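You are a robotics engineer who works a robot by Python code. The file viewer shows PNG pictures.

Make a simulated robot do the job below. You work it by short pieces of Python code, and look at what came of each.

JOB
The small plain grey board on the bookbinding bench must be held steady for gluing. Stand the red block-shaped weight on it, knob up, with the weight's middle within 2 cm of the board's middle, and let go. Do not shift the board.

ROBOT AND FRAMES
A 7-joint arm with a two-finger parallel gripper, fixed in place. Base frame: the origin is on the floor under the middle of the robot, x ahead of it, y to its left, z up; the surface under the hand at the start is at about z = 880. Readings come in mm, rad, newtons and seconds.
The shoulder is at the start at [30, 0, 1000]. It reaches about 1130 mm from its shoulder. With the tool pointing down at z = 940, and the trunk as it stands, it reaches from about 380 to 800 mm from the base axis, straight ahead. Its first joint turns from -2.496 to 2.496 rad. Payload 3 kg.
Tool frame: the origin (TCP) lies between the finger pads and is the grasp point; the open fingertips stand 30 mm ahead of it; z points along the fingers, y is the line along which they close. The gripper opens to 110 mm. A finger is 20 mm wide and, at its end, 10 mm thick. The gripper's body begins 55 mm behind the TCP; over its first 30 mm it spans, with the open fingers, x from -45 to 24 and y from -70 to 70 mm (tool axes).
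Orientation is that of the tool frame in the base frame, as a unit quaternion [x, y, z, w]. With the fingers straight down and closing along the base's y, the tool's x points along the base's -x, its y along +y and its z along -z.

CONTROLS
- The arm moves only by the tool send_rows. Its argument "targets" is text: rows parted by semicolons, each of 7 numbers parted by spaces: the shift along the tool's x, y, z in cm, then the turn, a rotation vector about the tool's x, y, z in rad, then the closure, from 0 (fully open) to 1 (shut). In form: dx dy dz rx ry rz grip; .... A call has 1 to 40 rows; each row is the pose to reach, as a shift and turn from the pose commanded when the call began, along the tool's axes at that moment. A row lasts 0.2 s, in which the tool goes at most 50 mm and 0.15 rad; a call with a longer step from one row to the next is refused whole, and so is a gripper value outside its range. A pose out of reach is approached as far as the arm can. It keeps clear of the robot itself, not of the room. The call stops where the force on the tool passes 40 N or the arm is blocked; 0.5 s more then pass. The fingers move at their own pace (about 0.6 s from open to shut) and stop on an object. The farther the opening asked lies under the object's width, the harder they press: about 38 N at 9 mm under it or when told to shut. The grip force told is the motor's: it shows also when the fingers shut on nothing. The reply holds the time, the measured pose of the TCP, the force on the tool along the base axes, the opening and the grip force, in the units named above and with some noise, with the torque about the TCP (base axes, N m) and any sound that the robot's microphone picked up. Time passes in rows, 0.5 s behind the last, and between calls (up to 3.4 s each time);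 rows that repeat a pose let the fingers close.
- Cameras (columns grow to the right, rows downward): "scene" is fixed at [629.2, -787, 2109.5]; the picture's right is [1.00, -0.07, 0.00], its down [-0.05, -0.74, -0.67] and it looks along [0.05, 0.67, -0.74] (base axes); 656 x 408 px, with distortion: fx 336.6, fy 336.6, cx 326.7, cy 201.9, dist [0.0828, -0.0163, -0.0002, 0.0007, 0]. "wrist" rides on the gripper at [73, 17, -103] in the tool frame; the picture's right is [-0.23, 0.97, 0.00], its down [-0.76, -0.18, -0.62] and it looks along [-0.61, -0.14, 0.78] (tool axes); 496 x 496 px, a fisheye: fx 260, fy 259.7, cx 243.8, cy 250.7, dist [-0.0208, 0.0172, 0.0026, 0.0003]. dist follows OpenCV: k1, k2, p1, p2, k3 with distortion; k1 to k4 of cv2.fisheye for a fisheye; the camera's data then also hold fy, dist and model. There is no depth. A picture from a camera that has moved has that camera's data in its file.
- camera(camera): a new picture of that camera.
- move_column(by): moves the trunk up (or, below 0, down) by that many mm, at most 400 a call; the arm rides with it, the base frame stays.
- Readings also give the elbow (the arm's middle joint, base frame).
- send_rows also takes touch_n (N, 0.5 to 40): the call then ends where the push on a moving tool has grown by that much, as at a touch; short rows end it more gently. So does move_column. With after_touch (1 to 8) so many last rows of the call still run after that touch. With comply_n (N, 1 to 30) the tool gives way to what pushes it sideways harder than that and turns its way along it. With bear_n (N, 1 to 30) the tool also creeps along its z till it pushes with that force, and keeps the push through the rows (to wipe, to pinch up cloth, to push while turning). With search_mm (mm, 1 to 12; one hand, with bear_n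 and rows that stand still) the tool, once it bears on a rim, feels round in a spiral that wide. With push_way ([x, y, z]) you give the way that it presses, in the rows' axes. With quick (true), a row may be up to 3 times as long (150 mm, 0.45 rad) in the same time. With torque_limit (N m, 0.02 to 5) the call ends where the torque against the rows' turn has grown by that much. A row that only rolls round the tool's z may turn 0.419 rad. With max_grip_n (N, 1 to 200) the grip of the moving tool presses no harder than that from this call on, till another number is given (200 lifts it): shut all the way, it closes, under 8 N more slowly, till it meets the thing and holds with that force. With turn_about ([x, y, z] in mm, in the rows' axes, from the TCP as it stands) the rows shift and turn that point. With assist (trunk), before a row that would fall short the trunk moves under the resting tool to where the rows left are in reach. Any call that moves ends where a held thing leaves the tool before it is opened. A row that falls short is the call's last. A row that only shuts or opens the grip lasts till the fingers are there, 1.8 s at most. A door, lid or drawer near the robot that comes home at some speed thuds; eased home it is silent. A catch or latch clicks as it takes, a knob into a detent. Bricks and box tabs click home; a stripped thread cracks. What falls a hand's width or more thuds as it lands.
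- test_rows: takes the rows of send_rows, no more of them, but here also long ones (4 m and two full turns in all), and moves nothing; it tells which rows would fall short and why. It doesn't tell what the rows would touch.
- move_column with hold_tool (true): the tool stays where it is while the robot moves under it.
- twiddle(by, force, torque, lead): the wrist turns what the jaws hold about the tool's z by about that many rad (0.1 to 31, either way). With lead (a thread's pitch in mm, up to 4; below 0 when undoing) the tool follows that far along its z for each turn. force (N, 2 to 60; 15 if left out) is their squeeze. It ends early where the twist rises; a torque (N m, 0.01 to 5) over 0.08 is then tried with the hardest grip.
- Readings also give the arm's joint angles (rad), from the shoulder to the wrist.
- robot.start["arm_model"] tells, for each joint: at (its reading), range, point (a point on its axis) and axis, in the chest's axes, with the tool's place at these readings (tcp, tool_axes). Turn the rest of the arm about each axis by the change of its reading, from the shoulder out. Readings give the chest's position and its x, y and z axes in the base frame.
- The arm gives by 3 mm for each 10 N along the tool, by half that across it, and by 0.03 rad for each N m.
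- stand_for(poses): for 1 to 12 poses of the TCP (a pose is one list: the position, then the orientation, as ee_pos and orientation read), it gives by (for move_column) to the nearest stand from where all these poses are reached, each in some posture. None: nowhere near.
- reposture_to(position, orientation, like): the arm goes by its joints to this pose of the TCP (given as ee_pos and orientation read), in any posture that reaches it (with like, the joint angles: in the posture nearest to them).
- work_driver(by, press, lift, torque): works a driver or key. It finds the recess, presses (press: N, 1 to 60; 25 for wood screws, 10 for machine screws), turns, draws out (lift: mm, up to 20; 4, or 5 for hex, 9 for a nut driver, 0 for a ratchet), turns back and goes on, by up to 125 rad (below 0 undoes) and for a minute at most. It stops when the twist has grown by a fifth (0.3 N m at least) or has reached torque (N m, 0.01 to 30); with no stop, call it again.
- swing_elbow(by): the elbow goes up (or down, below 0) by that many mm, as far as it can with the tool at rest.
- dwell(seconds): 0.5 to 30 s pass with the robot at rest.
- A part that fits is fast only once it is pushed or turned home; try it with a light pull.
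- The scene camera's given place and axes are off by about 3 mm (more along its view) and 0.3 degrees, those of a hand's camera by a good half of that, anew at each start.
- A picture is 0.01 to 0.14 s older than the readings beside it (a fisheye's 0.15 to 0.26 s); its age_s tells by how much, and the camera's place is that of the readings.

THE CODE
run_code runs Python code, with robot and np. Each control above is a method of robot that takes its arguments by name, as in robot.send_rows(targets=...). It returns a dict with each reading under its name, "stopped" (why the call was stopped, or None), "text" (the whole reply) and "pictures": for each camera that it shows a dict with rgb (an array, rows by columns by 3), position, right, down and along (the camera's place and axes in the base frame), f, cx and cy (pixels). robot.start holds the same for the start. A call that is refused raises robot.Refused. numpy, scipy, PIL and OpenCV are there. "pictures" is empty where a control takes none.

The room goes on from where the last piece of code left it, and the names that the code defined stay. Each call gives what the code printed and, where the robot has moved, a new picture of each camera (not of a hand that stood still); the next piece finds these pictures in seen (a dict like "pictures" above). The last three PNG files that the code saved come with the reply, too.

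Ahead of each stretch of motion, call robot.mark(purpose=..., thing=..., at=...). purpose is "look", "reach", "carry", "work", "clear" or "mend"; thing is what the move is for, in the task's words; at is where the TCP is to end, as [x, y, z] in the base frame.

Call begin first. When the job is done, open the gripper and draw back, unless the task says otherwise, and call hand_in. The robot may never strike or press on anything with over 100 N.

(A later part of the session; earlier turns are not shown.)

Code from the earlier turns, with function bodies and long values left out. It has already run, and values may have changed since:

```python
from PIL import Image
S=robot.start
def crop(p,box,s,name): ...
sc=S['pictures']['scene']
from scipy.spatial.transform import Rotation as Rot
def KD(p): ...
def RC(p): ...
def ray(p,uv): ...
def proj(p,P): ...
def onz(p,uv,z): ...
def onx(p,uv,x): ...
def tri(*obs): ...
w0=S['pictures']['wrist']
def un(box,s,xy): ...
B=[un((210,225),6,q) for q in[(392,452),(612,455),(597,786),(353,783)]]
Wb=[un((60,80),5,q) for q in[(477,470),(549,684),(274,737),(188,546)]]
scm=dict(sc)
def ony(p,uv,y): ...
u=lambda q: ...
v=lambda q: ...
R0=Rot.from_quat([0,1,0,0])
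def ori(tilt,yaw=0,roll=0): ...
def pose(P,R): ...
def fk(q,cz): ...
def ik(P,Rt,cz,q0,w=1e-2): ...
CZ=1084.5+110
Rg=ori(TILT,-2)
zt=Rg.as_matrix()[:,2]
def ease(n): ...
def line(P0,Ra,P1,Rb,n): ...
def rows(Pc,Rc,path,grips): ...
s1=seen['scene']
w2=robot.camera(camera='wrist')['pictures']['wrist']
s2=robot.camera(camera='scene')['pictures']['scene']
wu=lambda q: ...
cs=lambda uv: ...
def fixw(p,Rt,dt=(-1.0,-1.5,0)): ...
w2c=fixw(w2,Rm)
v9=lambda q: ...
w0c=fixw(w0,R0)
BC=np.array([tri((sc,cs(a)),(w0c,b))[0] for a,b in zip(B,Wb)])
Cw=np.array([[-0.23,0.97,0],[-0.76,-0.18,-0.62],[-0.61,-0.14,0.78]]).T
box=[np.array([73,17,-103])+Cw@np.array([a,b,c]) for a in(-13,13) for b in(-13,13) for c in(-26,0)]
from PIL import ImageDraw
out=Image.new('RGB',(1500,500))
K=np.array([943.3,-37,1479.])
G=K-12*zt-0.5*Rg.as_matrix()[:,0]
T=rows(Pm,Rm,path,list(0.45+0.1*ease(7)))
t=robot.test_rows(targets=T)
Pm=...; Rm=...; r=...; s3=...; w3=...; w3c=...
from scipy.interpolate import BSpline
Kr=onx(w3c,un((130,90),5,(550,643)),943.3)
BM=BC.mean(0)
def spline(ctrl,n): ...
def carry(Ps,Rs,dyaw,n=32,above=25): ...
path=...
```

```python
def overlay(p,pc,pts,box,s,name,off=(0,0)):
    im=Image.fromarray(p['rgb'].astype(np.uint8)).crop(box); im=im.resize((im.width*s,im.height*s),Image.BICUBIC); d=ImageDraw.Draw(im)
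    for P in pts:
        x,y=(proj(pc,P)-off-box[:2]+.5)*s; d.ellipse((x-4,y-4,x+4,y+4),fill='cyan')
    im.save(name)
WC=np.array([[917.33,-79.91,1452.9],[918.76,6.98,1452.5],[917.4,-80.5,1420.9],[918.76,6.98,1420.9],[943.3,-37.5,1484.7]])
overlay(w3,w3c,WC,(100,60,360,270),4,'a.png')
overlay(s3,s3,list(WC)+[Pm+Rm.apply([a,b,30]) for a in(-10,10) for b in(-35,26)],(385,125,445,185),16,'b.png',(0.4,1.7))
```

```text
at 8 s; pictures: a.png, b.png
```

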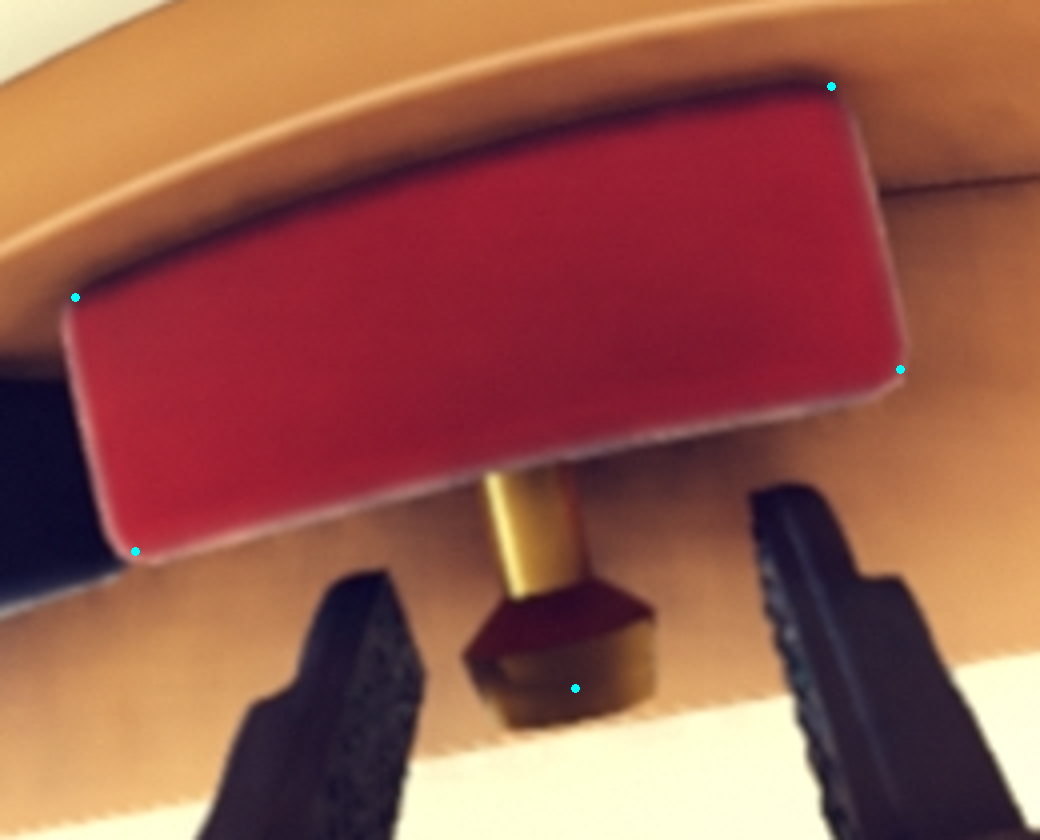

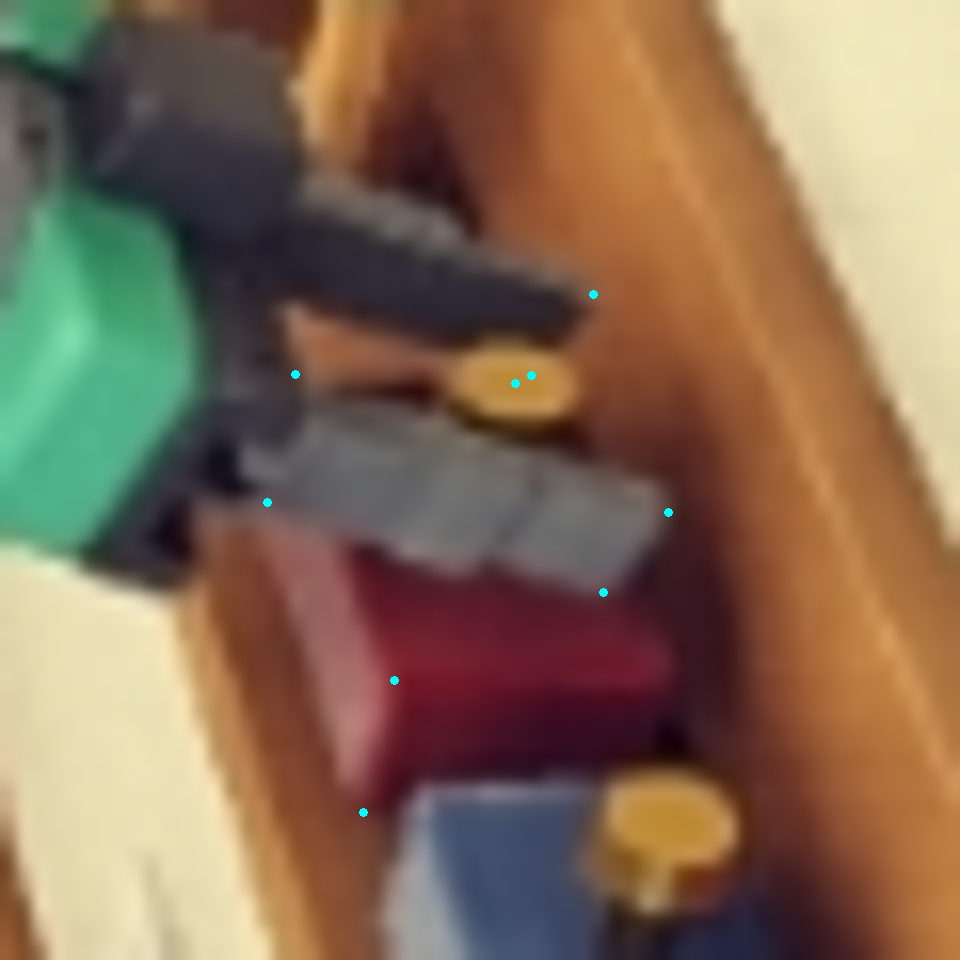

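```python
robot.mark(purpose='reach',thing='red block-shaped weight',at=[932.4,-37.3,1483.5])
r=robot.send_rows(targets='0 -0.25 0 0 0 0 0.68; 0 -0.25 0 0 0 0 1; 0 -0.25 0 0 0 0 1');print(r['text'])
Pm=np.array(r['ee_pos']);Rm=Rot.from_quat(r['orientation']);Pgrip=Pm.copy();Rgrip=Rm
w4=robot.camera(camera='wrist')['pictures']['wrist']
crop(w4,(100,60,360,270),4,'a.png')
```

```text
clock: 8.8
ee_pos: [933.0, -36.1, 1483.0]
orientation: [0.015, 0.828, -0.009, 0.56]
wrist_force: [-0.2, 2.7, -0.3]
mean force: [-0.48, 2.23, 0.34]
wrist_torque: [-0.03, -0.01, -0.07]
grip_width: 25.1
grip_force: 37.4
joint angles: [-0.147, 0.347, 0.117, 0.042, -0.033, 0.243, -0.087]
elbow: [481.6, -11.7, 1515.6]
joints allow a turn about the tool's z of: [3.142, -3.142]
trunk travel left (down, up): [-489.0, 1.0]
chest position: [0.3, 0.3, 1194.8]
chest axes: [[1.0, 0.0, -0.0008], [0.0, 1.0, -0.0002], [0.0008, 0.0002, 1.0]]
at 9 s; pictures: scene, wrist, a.png
```

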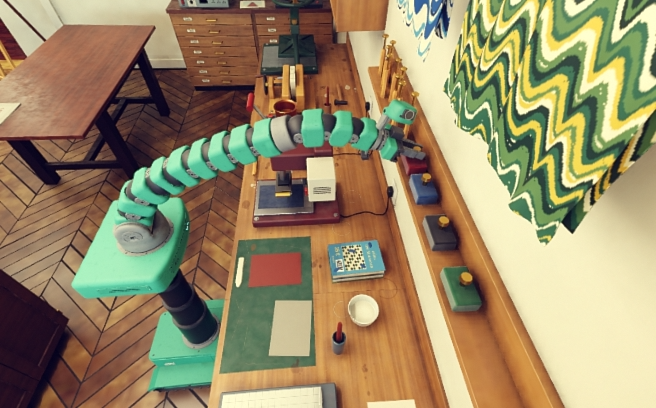

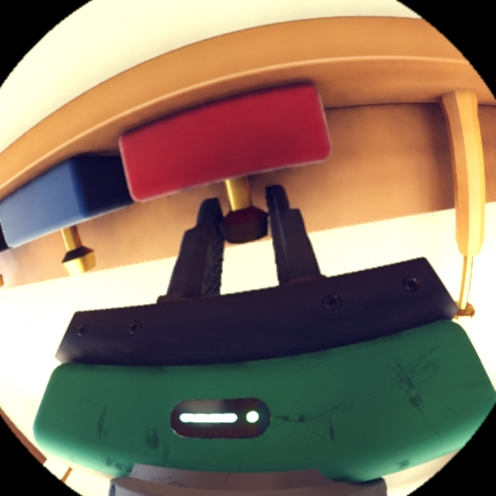

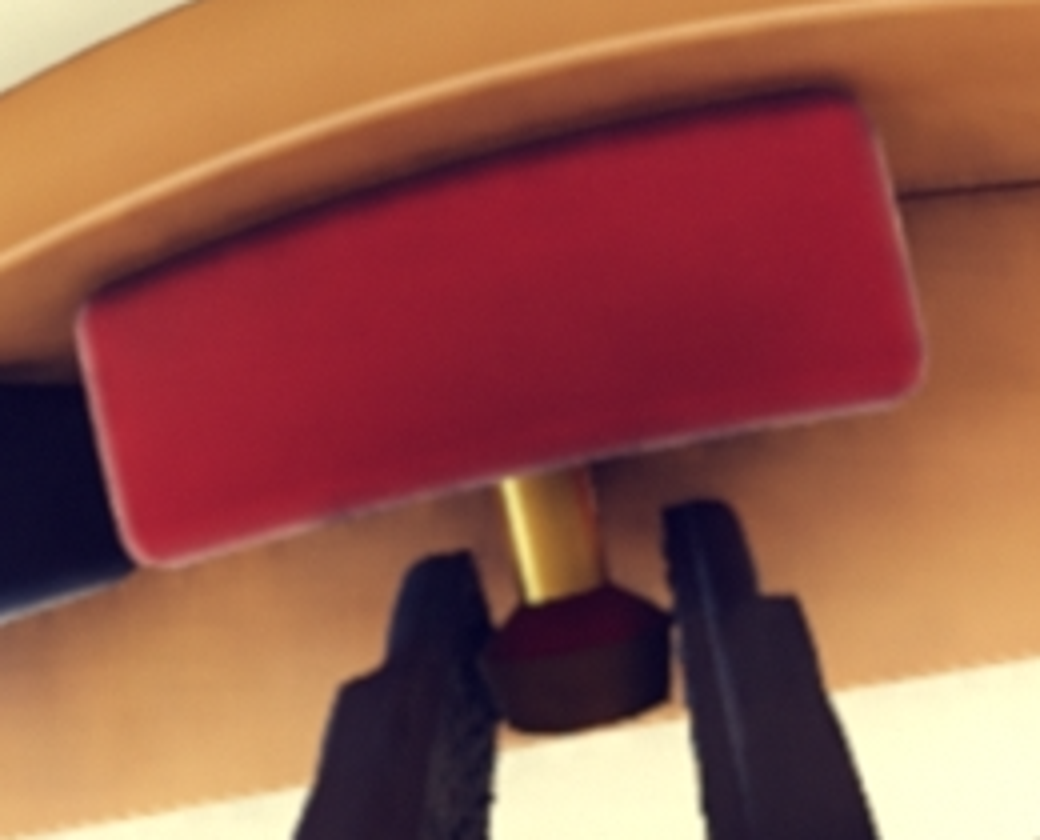

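```python
robot.mark(purpose='carry',thing='red block-shaped weight',at=[523.,-283.,945.])
path=[(Pm+np.array([-5,0,22])*s,Rm) for s in (.15,.45,.8,1)]
T=rows(Pm,Rm,path,1)
t=robot.test_rows(targets=T);print(t['text'])
if 'every row is in reach' in t['text']:
    r=robot.send_rows(targets=T);print(r['text'])
    Pm=np.array(r['ee_pos']);Rm=Rot.from_quat(r['orientation'])
    w5=robot.camera(camera='wrist')['pictures']['wrist']
    crop(w5,(100,60,360,270),4,'a.png')
```

```text
every row is in reach
clock: 10.6
ee_pos: [928.4, -37.7, 1504.2]
orientation: [0.016, 0.83, -0.009, 0.557]
wrist_force: [0.8, -0.9, -11.2]
wrist_torque: [-0.02, 0.11, 0.01]
grip_width: 25.1
grip_force: 37.9
joint angles: [-0.134, 0.36, 0.108, 0.003, -0.021, 0.284, -0.086]
elbow: [481.4, -10.2, 1515.8]
joints allow a turn about the tool's z of: [3.142, -2.967]
trunk travel left (down, up): [-489.0, 1.0]
chest position: [0.9, 0.1, 1194.7]
chest axes: [[1.0, 0.0, -0.0016], [0.0, 1.0, 0.0], [0.0016, 0.0, 1.0]]
at 11 s; pictures: scene, wrist, a.png
```

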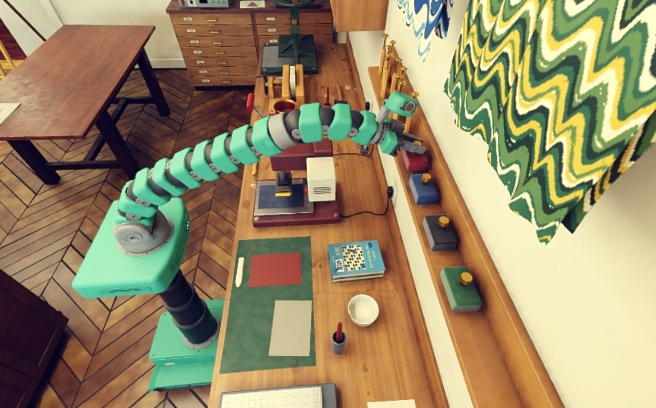

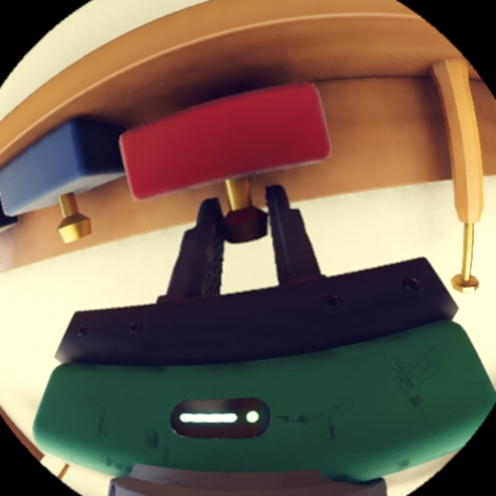

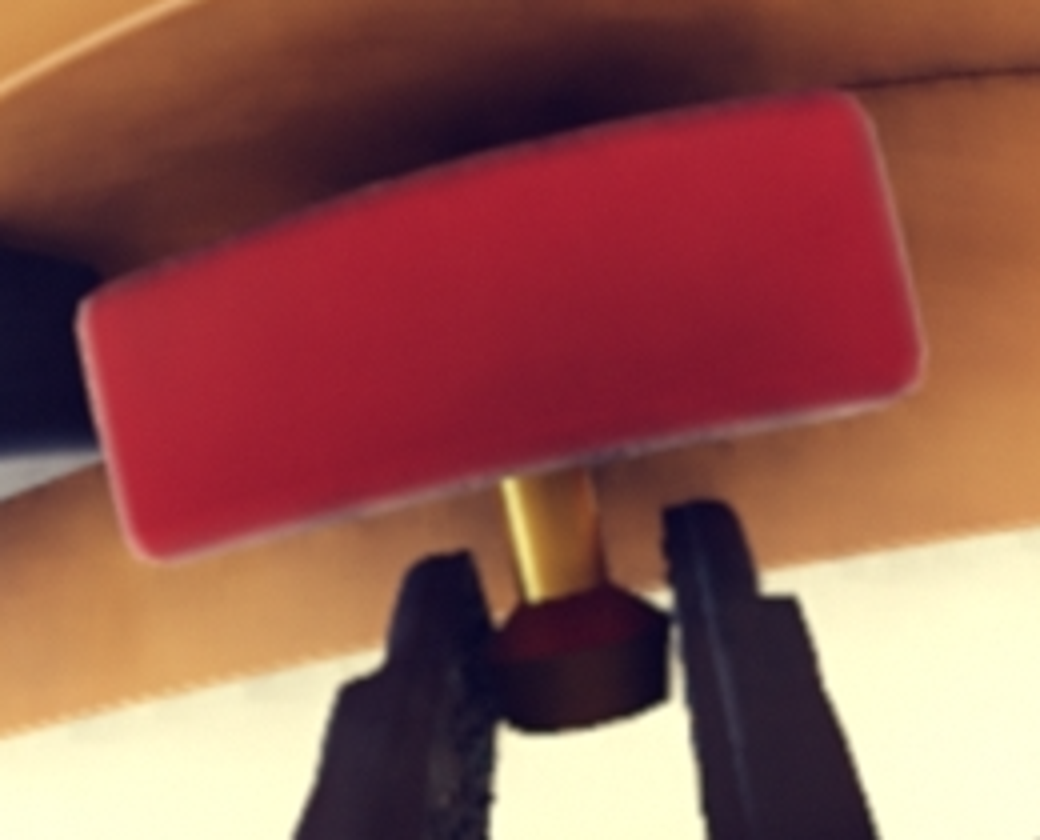

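```python
path=carry(Pm,Rm,-6,n=32,above=30)
T=rows(Pm,Rm,path,1)
t=robot.test_rows(targets=rows(Pm,Rm,path+[(path[-1][0]+[0,0,-38],path[-1][1])],1));print(t['text'],path[-1][0],path[-1][1].as_quat())
if 'every row is in reach' in t['text']:
    robot.mark(purpose='carry',thing='red block-shaped weight',at=[523.,-283.5,945.])
    r=robot.send_rows(targets=T);print(r['text'])
    Pm=np.array(r['ee_pos']);Rm=Rot.from_quat(r['orientation'])
    w6=robot.camera(camera='wrist')['pictures']['wrist'];s6=robot.camera(camera='scene')['pictures']['scene']
    crop(w6,(0,0,496,300),2,'a.png')
    crop(s6,(170,245,360,385),6,'b.png')
```

```text
every row is in reach [ 522.94 -283.69  975.5 ] [ 0.06  0.83 -0.04  0.56]
clock: 17.9
ee_pos: [527.9, -286.2, 974.4]
orientation: [0.058, 0.827, -0.036, 0.558]
wrist_force: [-0.2, 0.1, -10.8]
wrist_torque: [0.0, 0.1, 0.01]
grip_width: 25.1
grip_force: 37.3
joint angles: [0.796, 0.361, 0.161, 0.59, -0.803, -0.428, -0.358]
elbow: [271.4, -328.3, 1294.4]
joints allow a turn about the tool's z of: [3.665, -3.665]
trunk travel left (down, up): [-489.0, 1.0]
chest position: [0.6, 1.0, 1192.8]
chest axes: [[1.0, 0.0, -0.001], [0.0, 1.0, 0.0002], [0.001, -0.0002, 1.0]]
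at 18 s; pictures: scene, wrist, a.png, b.png
```

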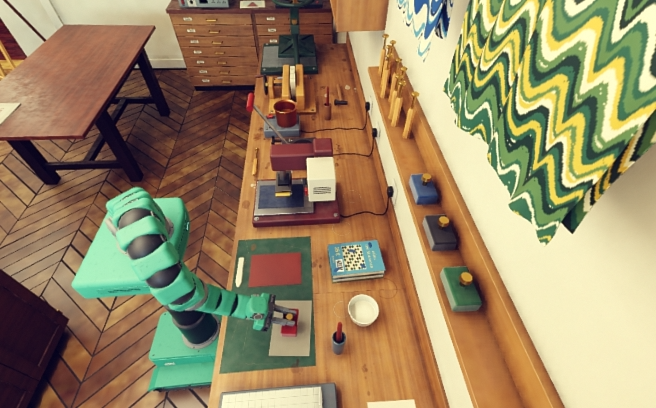

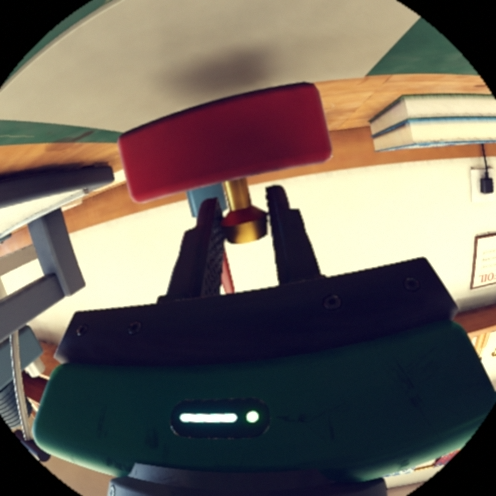

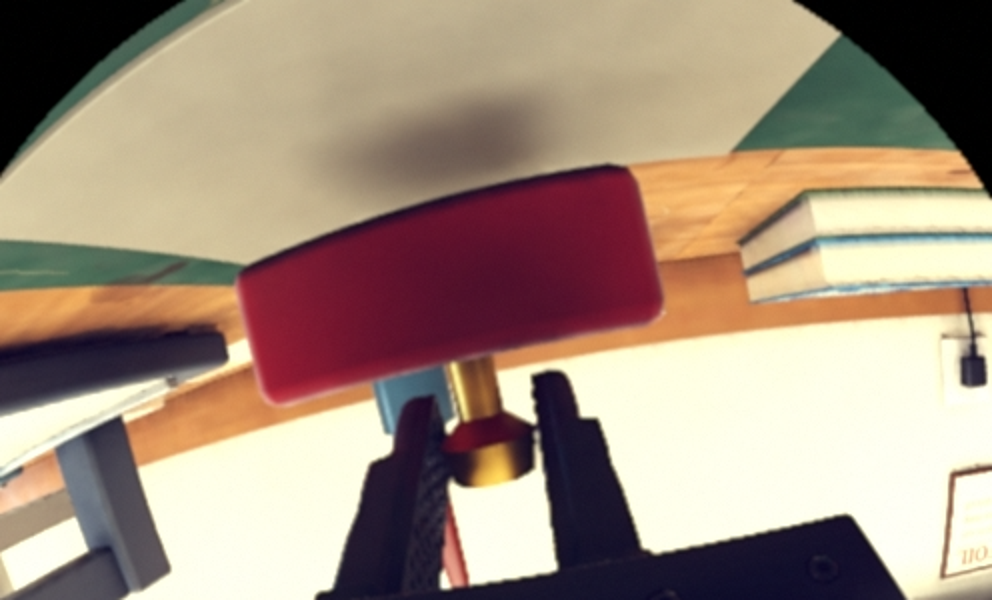

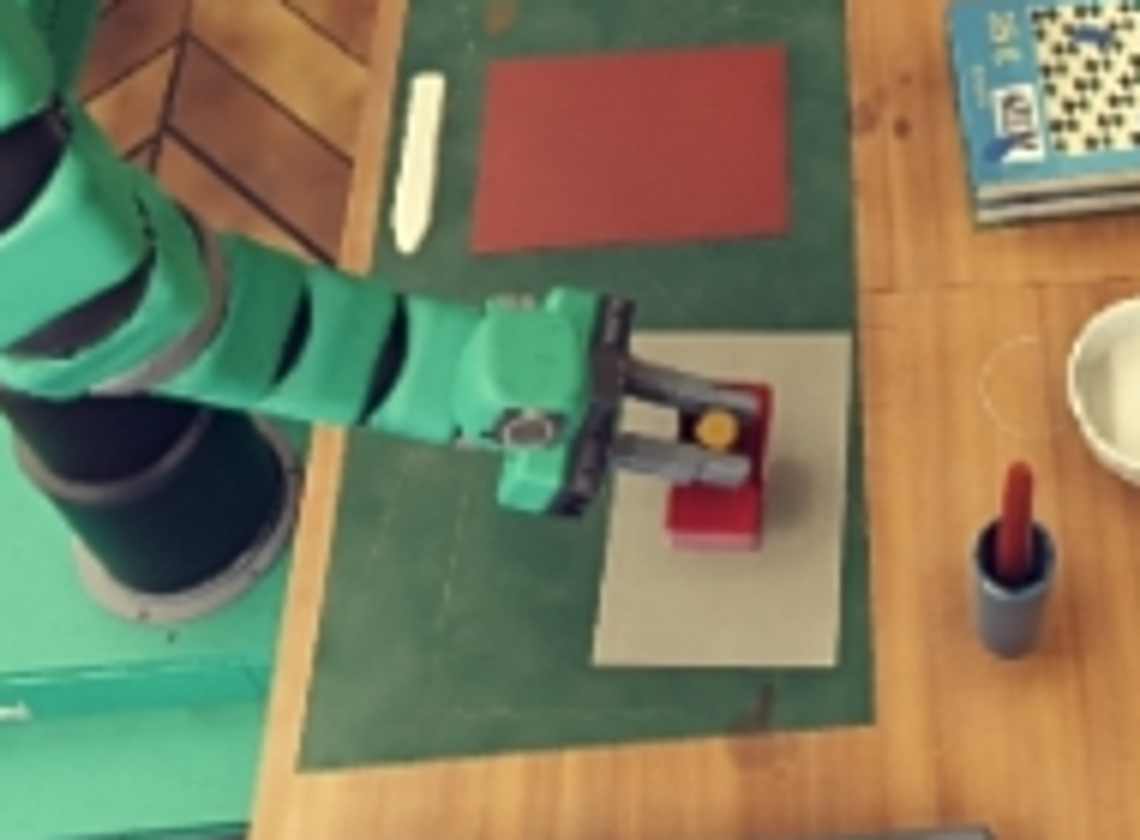

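```python
w6c=fixw(w6,Rm)
kt=Rgrip.inv().apply(np.array([943.3,-37,1484.7])-Pgrip)
Kt=Pm+Rm.apply(kt);print('knob top',Kt,(proj(s6,Kt)-[170,245]+.5)*6,'seen 716,429')
off=proj(s6,Kt)-np.array(un((170,245),6,(716,429)));print(off)
for z in (880,883,886): print(z,np.mean([onz(sc,np.array(b)+off,z) for b in B],0))
u2=lambda q:un((0,0),2,q)
print('corner',tri((sc,np.array(B[1])+off),(w6c,u2((732,151)))))
for z in (881,883,885): print(z,[onz(w6c,u2(q),z) for q in[(732,151),(838,38),(10,240),(235,263),(20,166),(240,5)]])
print((Rm*Rgrip.inv()).as_rotvec(degrees=True))
```

```text
knob top [ 538.06 -288.15  976.07] [724.09 439.82] seen 716,429
[1.27 1.72]
880 [ 538.76 -283.58  880.  ]
883 [ 538.99 -284.81  883.  ]
886 [ 539.21 -286.04  886.  ]
corner (array([ 616.77, -187.13,  877.84]), [2.4, 2.4])
881 [array([ 609.88, -187.19,  881.  ]), array([ 520.74, -179.9 ,  881.  ]), array([ 474.84, -380.77,  881.  ]), array([ 580.31, -387.56,  881.  ]), array([ 460.81, -348.19,  881.  ]), array([ 465.55, -292.45,  881.  ])]
883 [array([ 603.76, -189.23,  883.  ]), array([ 517.31, -182.16,  883.  ]), array([ 472.79, -376.97,  883.  ]), array([ 575.08, -383.55,  883.  ]), array([ 459.19, -345.37,  883.  ]), array([ 463.78, -291.31,  883.  ])]
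885 [array([ 597.64, -191.27,  885.  ]), array([ 513.88, -184.42,  885.  ]), array([ 470.75, -373.16,  885.  ]), array([ 569.85, -379.55,  885.  ]), array([ 457.57, -342.55,  885.  ]), array([ 462.02, -290.18,  885.  ])]
[ 0.2   0.13 -5.82]
at 18 s; pictures: none, as the robot has not moved
```

```python
robot.mark(purpose='carry',thing='red block-shaped weight',at=[527.,-282.5,942.])
dz=[4,9,14,19,23,26,28,29.3,30.5,31.7,32.9,34.1,35.3,36.5,37.7]
path=[(Pm+np.array([-0.7*min(1,d/19),3.7*min(1,d/19),-d]),Rm) for d in dz]
r=robot.send_rows(targets=rows(Pm,Rm,path,1),touch_n=5);print(r['text'])
Pm=np.array(r['ee_pos']);Rm=Rot.from_quat(r['orientation'])
w7=robot.camera(camera='wrist')['pictures']['wrist'];c=robot.camera(camera='scene');s7=c['pictures']['scene']
crop(w7,(0,0,496,300),2,'a.png')
crop(s7,(170,245,360,385),6,'b.png')
```

```text
clock: 20.4
ee_pos: [525.6, -282.5, 946.1]
orientation: [0.058, 0.827, -0.037, 0.558]
wrist_force: [0.0, 0.1, -9.3]
wrist_torque: [0.02, 0.08, 0.02]
grip_width: 25.1
grip_force: 37.9
joint angles: [0.785, 0.389, 0.154, 0.579, -0.798, -0.445, -0.365]
elbow: [281.8, -328.4, 1265.9]
joints allow a turn about the tool's z of: [3.491, -3.491]
trunk travel left (down, up): [-489.0, 1.0]
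chest position: [0.4, 1.0, 1192.8]
chest axes: [[1.0, 0.0, -0.0008], [0.0, 1.0, 0.0002], [0.0008, -0.0002, 1.0]]
stopped in row 10: the force on the tool changed by as much as was asked; the commanded pose now lies on the row's line, as far along as the tool got
at 20 s; pictures: scene, wrist, a.png, b.png
```

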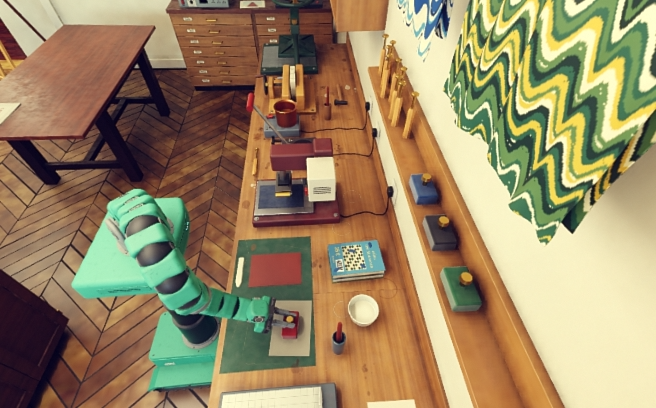

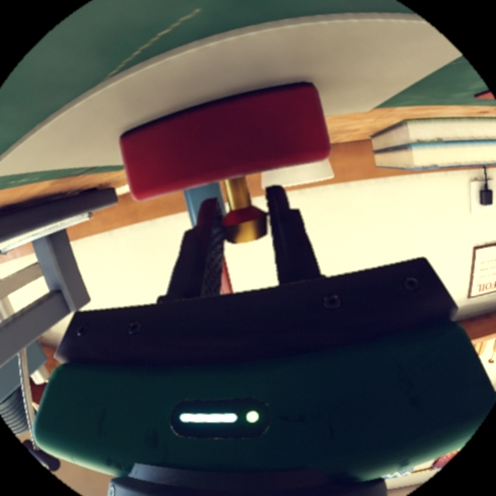

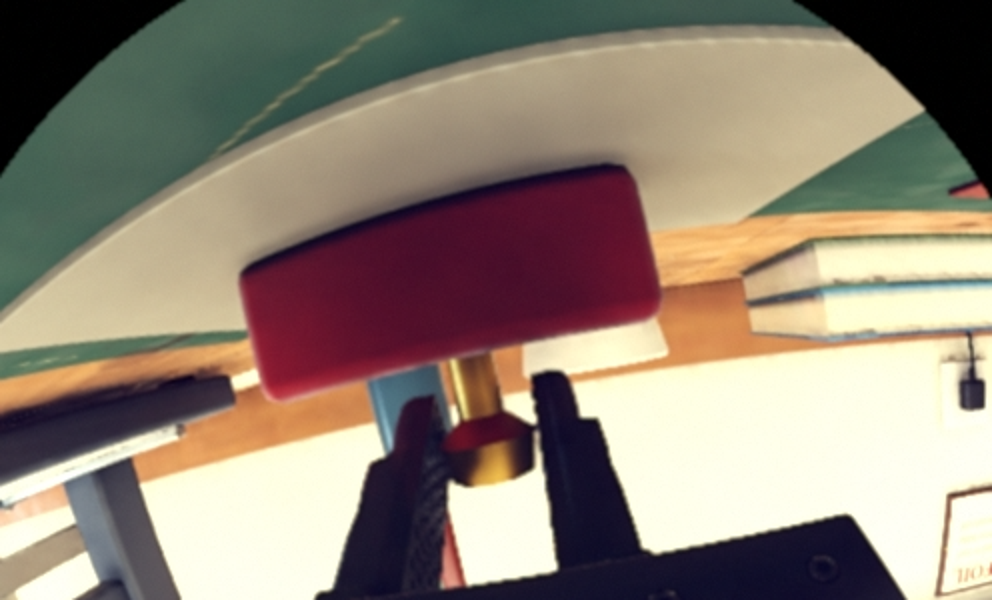

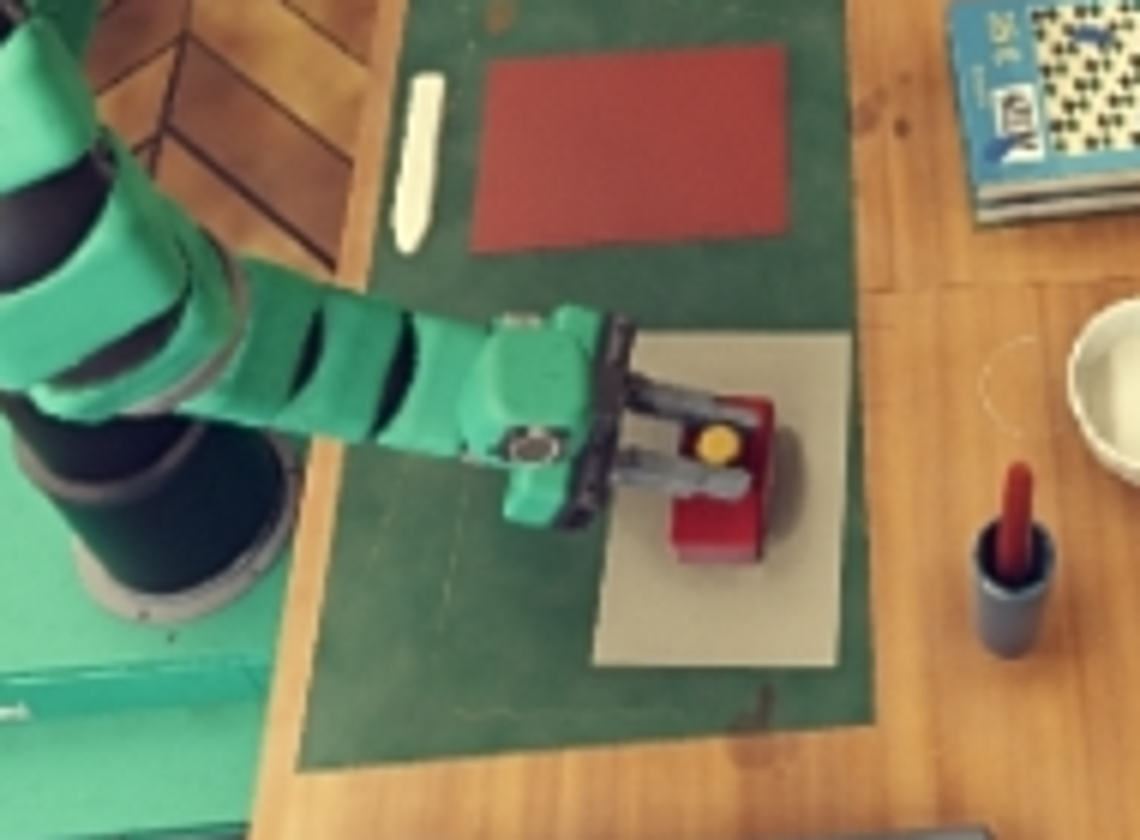

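```python
robot.mark(purpose='carry',thing='red block-shaped weight',at=[525.6,-282.5,944.6])
r=robot.send_rows(targets=rows(Pm,Rm,[(Pm+[0,0,-.8],Rm),(Pm+[0,0,-1.6],Rm)],1));print(r['text'])
Pm=np.array(r['ee_pos']);Rm=Rot.from_quat(r['orientation'])
zt2=Rm.as_matrix()[:,2]
pts,s=spline([Pm,Pm+[-6,1,25],Pm+[-10,1,70],Pm+[0,0,140]],7)
back=[(Pm,Rm)]+[(p,Rm) for p in pts]
TB=rows(Pm,Rm,back,[.45,.3,.15,0,0,0,0,0])
print(robot.test_rows(targets=TB)['text'])
```

```text
clock: 20.8
ee_pos: [525.9, -281.7, 946.7]
orientation: [0.057, 0.826, -0.036, 0.559]
wrist_force: [-0.5, 2.0, -5.6]
wrist_torque: [0.05, 0.03, 0.0]
grip_width: 25.1
grip_force: 38.1
joint angles: [0.785, 0.389, 0.152, 0.579, -0.798, -0.447, -0.365]
elbow: [281.6, -327.2, 1261.7]
joints allow a turn about the tool's z of: [3.491, -3.491]
trunk travel left (down, up): [-489.0, 1.0]
chest position: [0.1, 1.1, 1192.9]
chest axes: [[1.0, 0.0, -0.0006], [0.0, 1.0, 0.0001], [0.0006, -0.0001, 1.0]]
every row is in reach
at 21 s; pictures: scene, wrist
```

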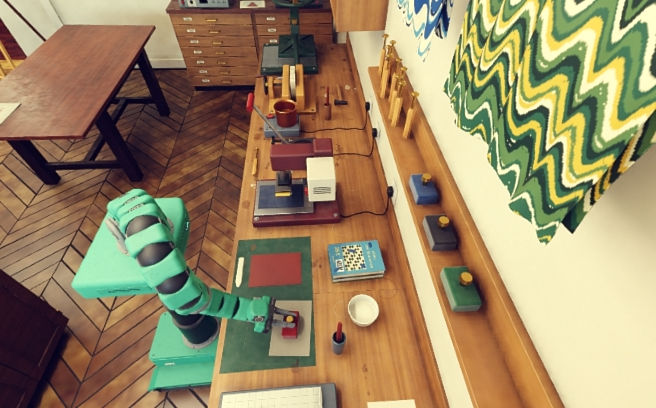

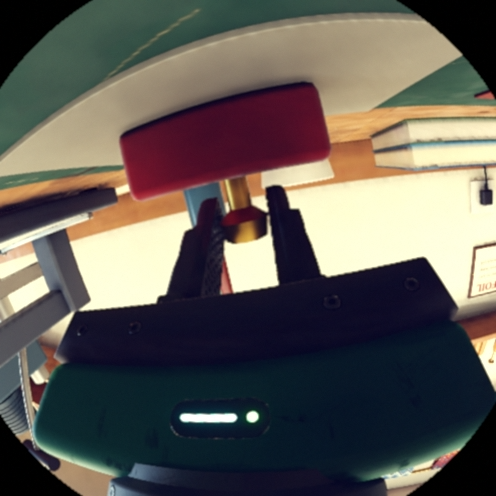

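```python
robot.mark(purpose='clear',thing='red block-shaped weight',at=[float(a) for a in back[-1][0]])
r=robot.send_rows(targets=TB);print(r['text'])
Pm=np.array(r['ee_pos']);Rm=Rot.from_quat(r['orientation'])
w8=robot.camera(camera='wrist')['pictures']['wrist']
s8=dict(sc);s8['rgb']=np.mean([robot.camera(camera='scene')['pictures']['scene']['rgb'].astype(float) for i in range(4)],0)
crop(s8,(210,225,400,385),6,'b.png')
D=np.abs(s8['rgb']-scm['rgb']).clip(0,80)*3
Image.fromarray(D.astype(np.uint8)).resize((1312,816)).save('c.png')
crop(w8,(0,0,496,300),2,'a.png')
```

```text
clock: 23.9
ee_pos: [526.3, -282.0, 1085.5]
orientation: [0.058, 0.827, -0.037, 0.558]
wrist_force: [0.0, -0.3, 0.3]
wrist_torque: [-0.01, -0.01, -0.04]
grip_width: 109.9
grip_force: 0.1
joint angles: [0.81, 0.251, 0.194, 0.628, -0.778, -0.36, -0.333]
elbow: [233.5, -306.0, 1397.4]
joints allow a turn about the tool's z of: [4.014, -3.316]
trunk travel left (down, up): [-489.0, 1.0]
chest position: [0.3, -0.6, 1194.2]
chest axes: [[1.0, 0.0, -0.0004], [0.0, 1.0, 0.0001], [0.0004, -0.0001, 1.0]]
at 24 s; pictures: scene, wrist, b.png, c.png, a.png
```

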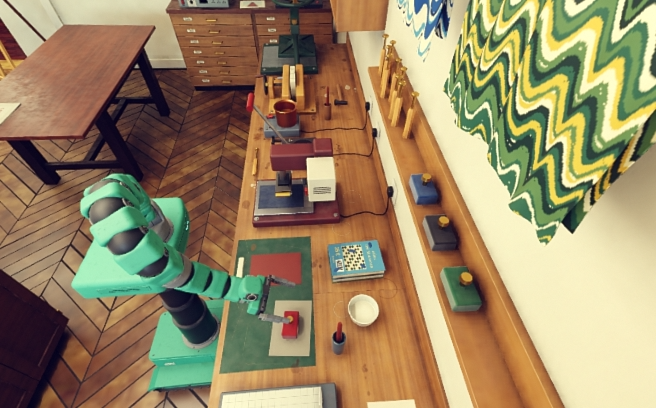

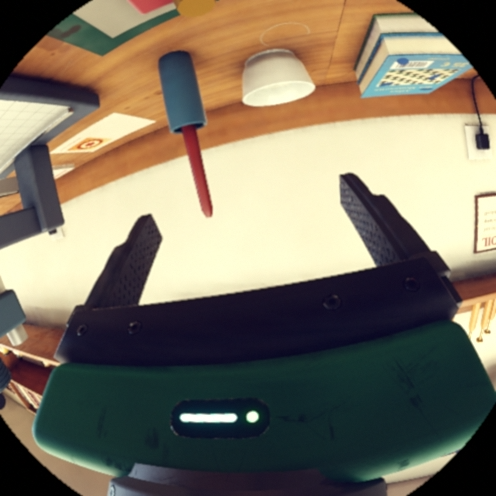

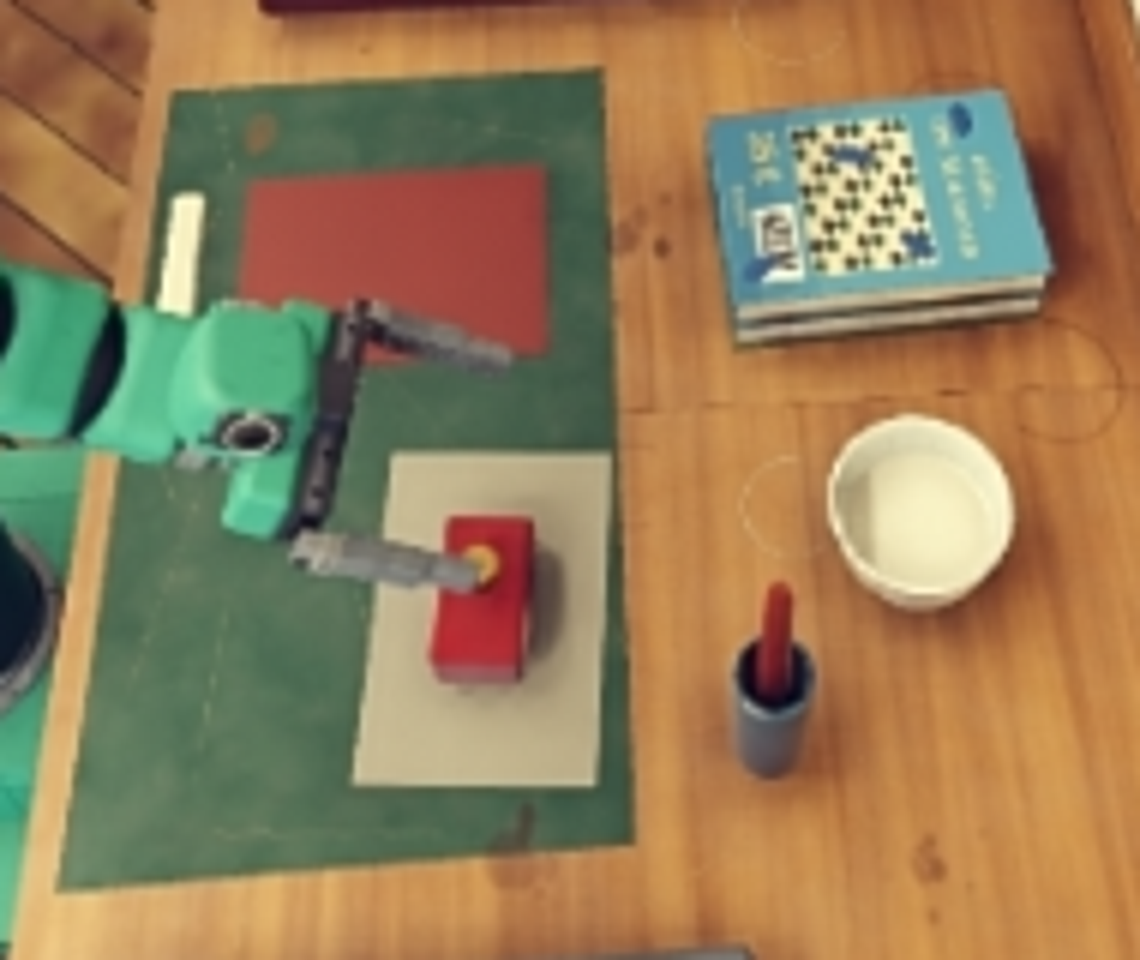

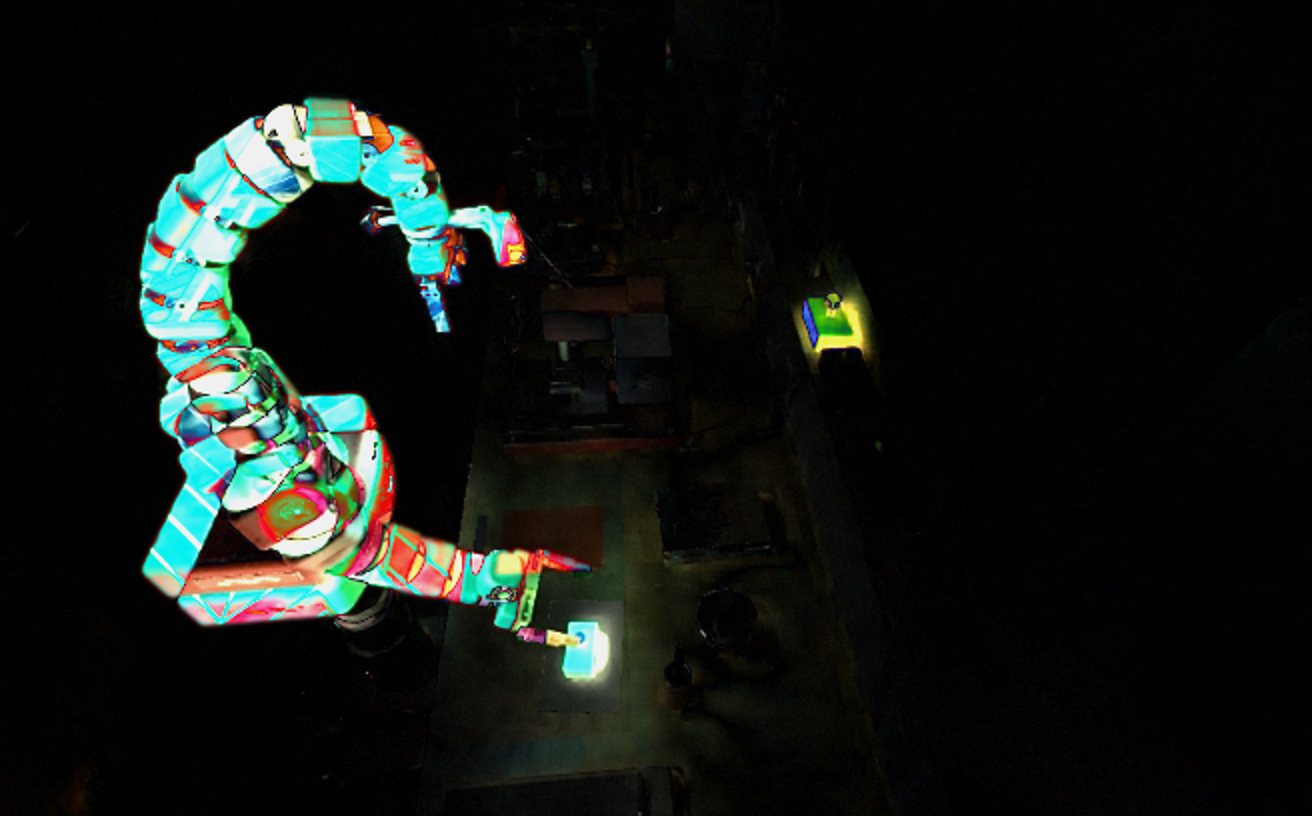

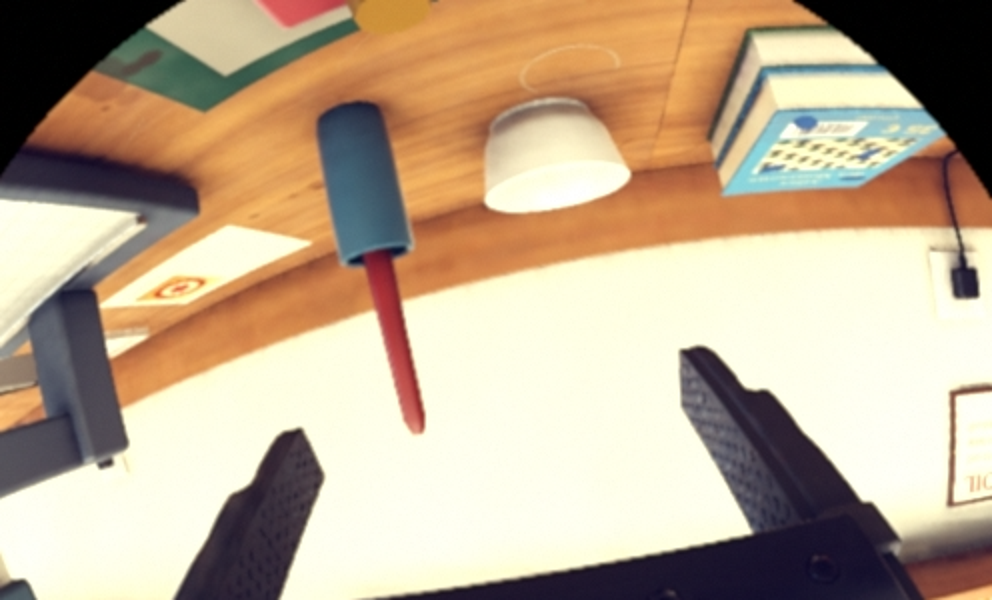

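```python
bm=np.mean([onz(sc,b,884) for b in B],0)
wm=np.mean([onz(sc,un((210,225),6,q),916) for q in[(446,516),(534,518),(521,666),(430,663)]],0)
print(bm,wm,np.linalg.norm((bm-wm)[:2]))
```

```text
[ 534.44 -278.62  884.  ] [ 533.   -279.62  916.  ] 1.754708159815244
at 24 s; pictures: none, as the robot has not moved
```

Request:
hand_in()

```text
Handed in.
```

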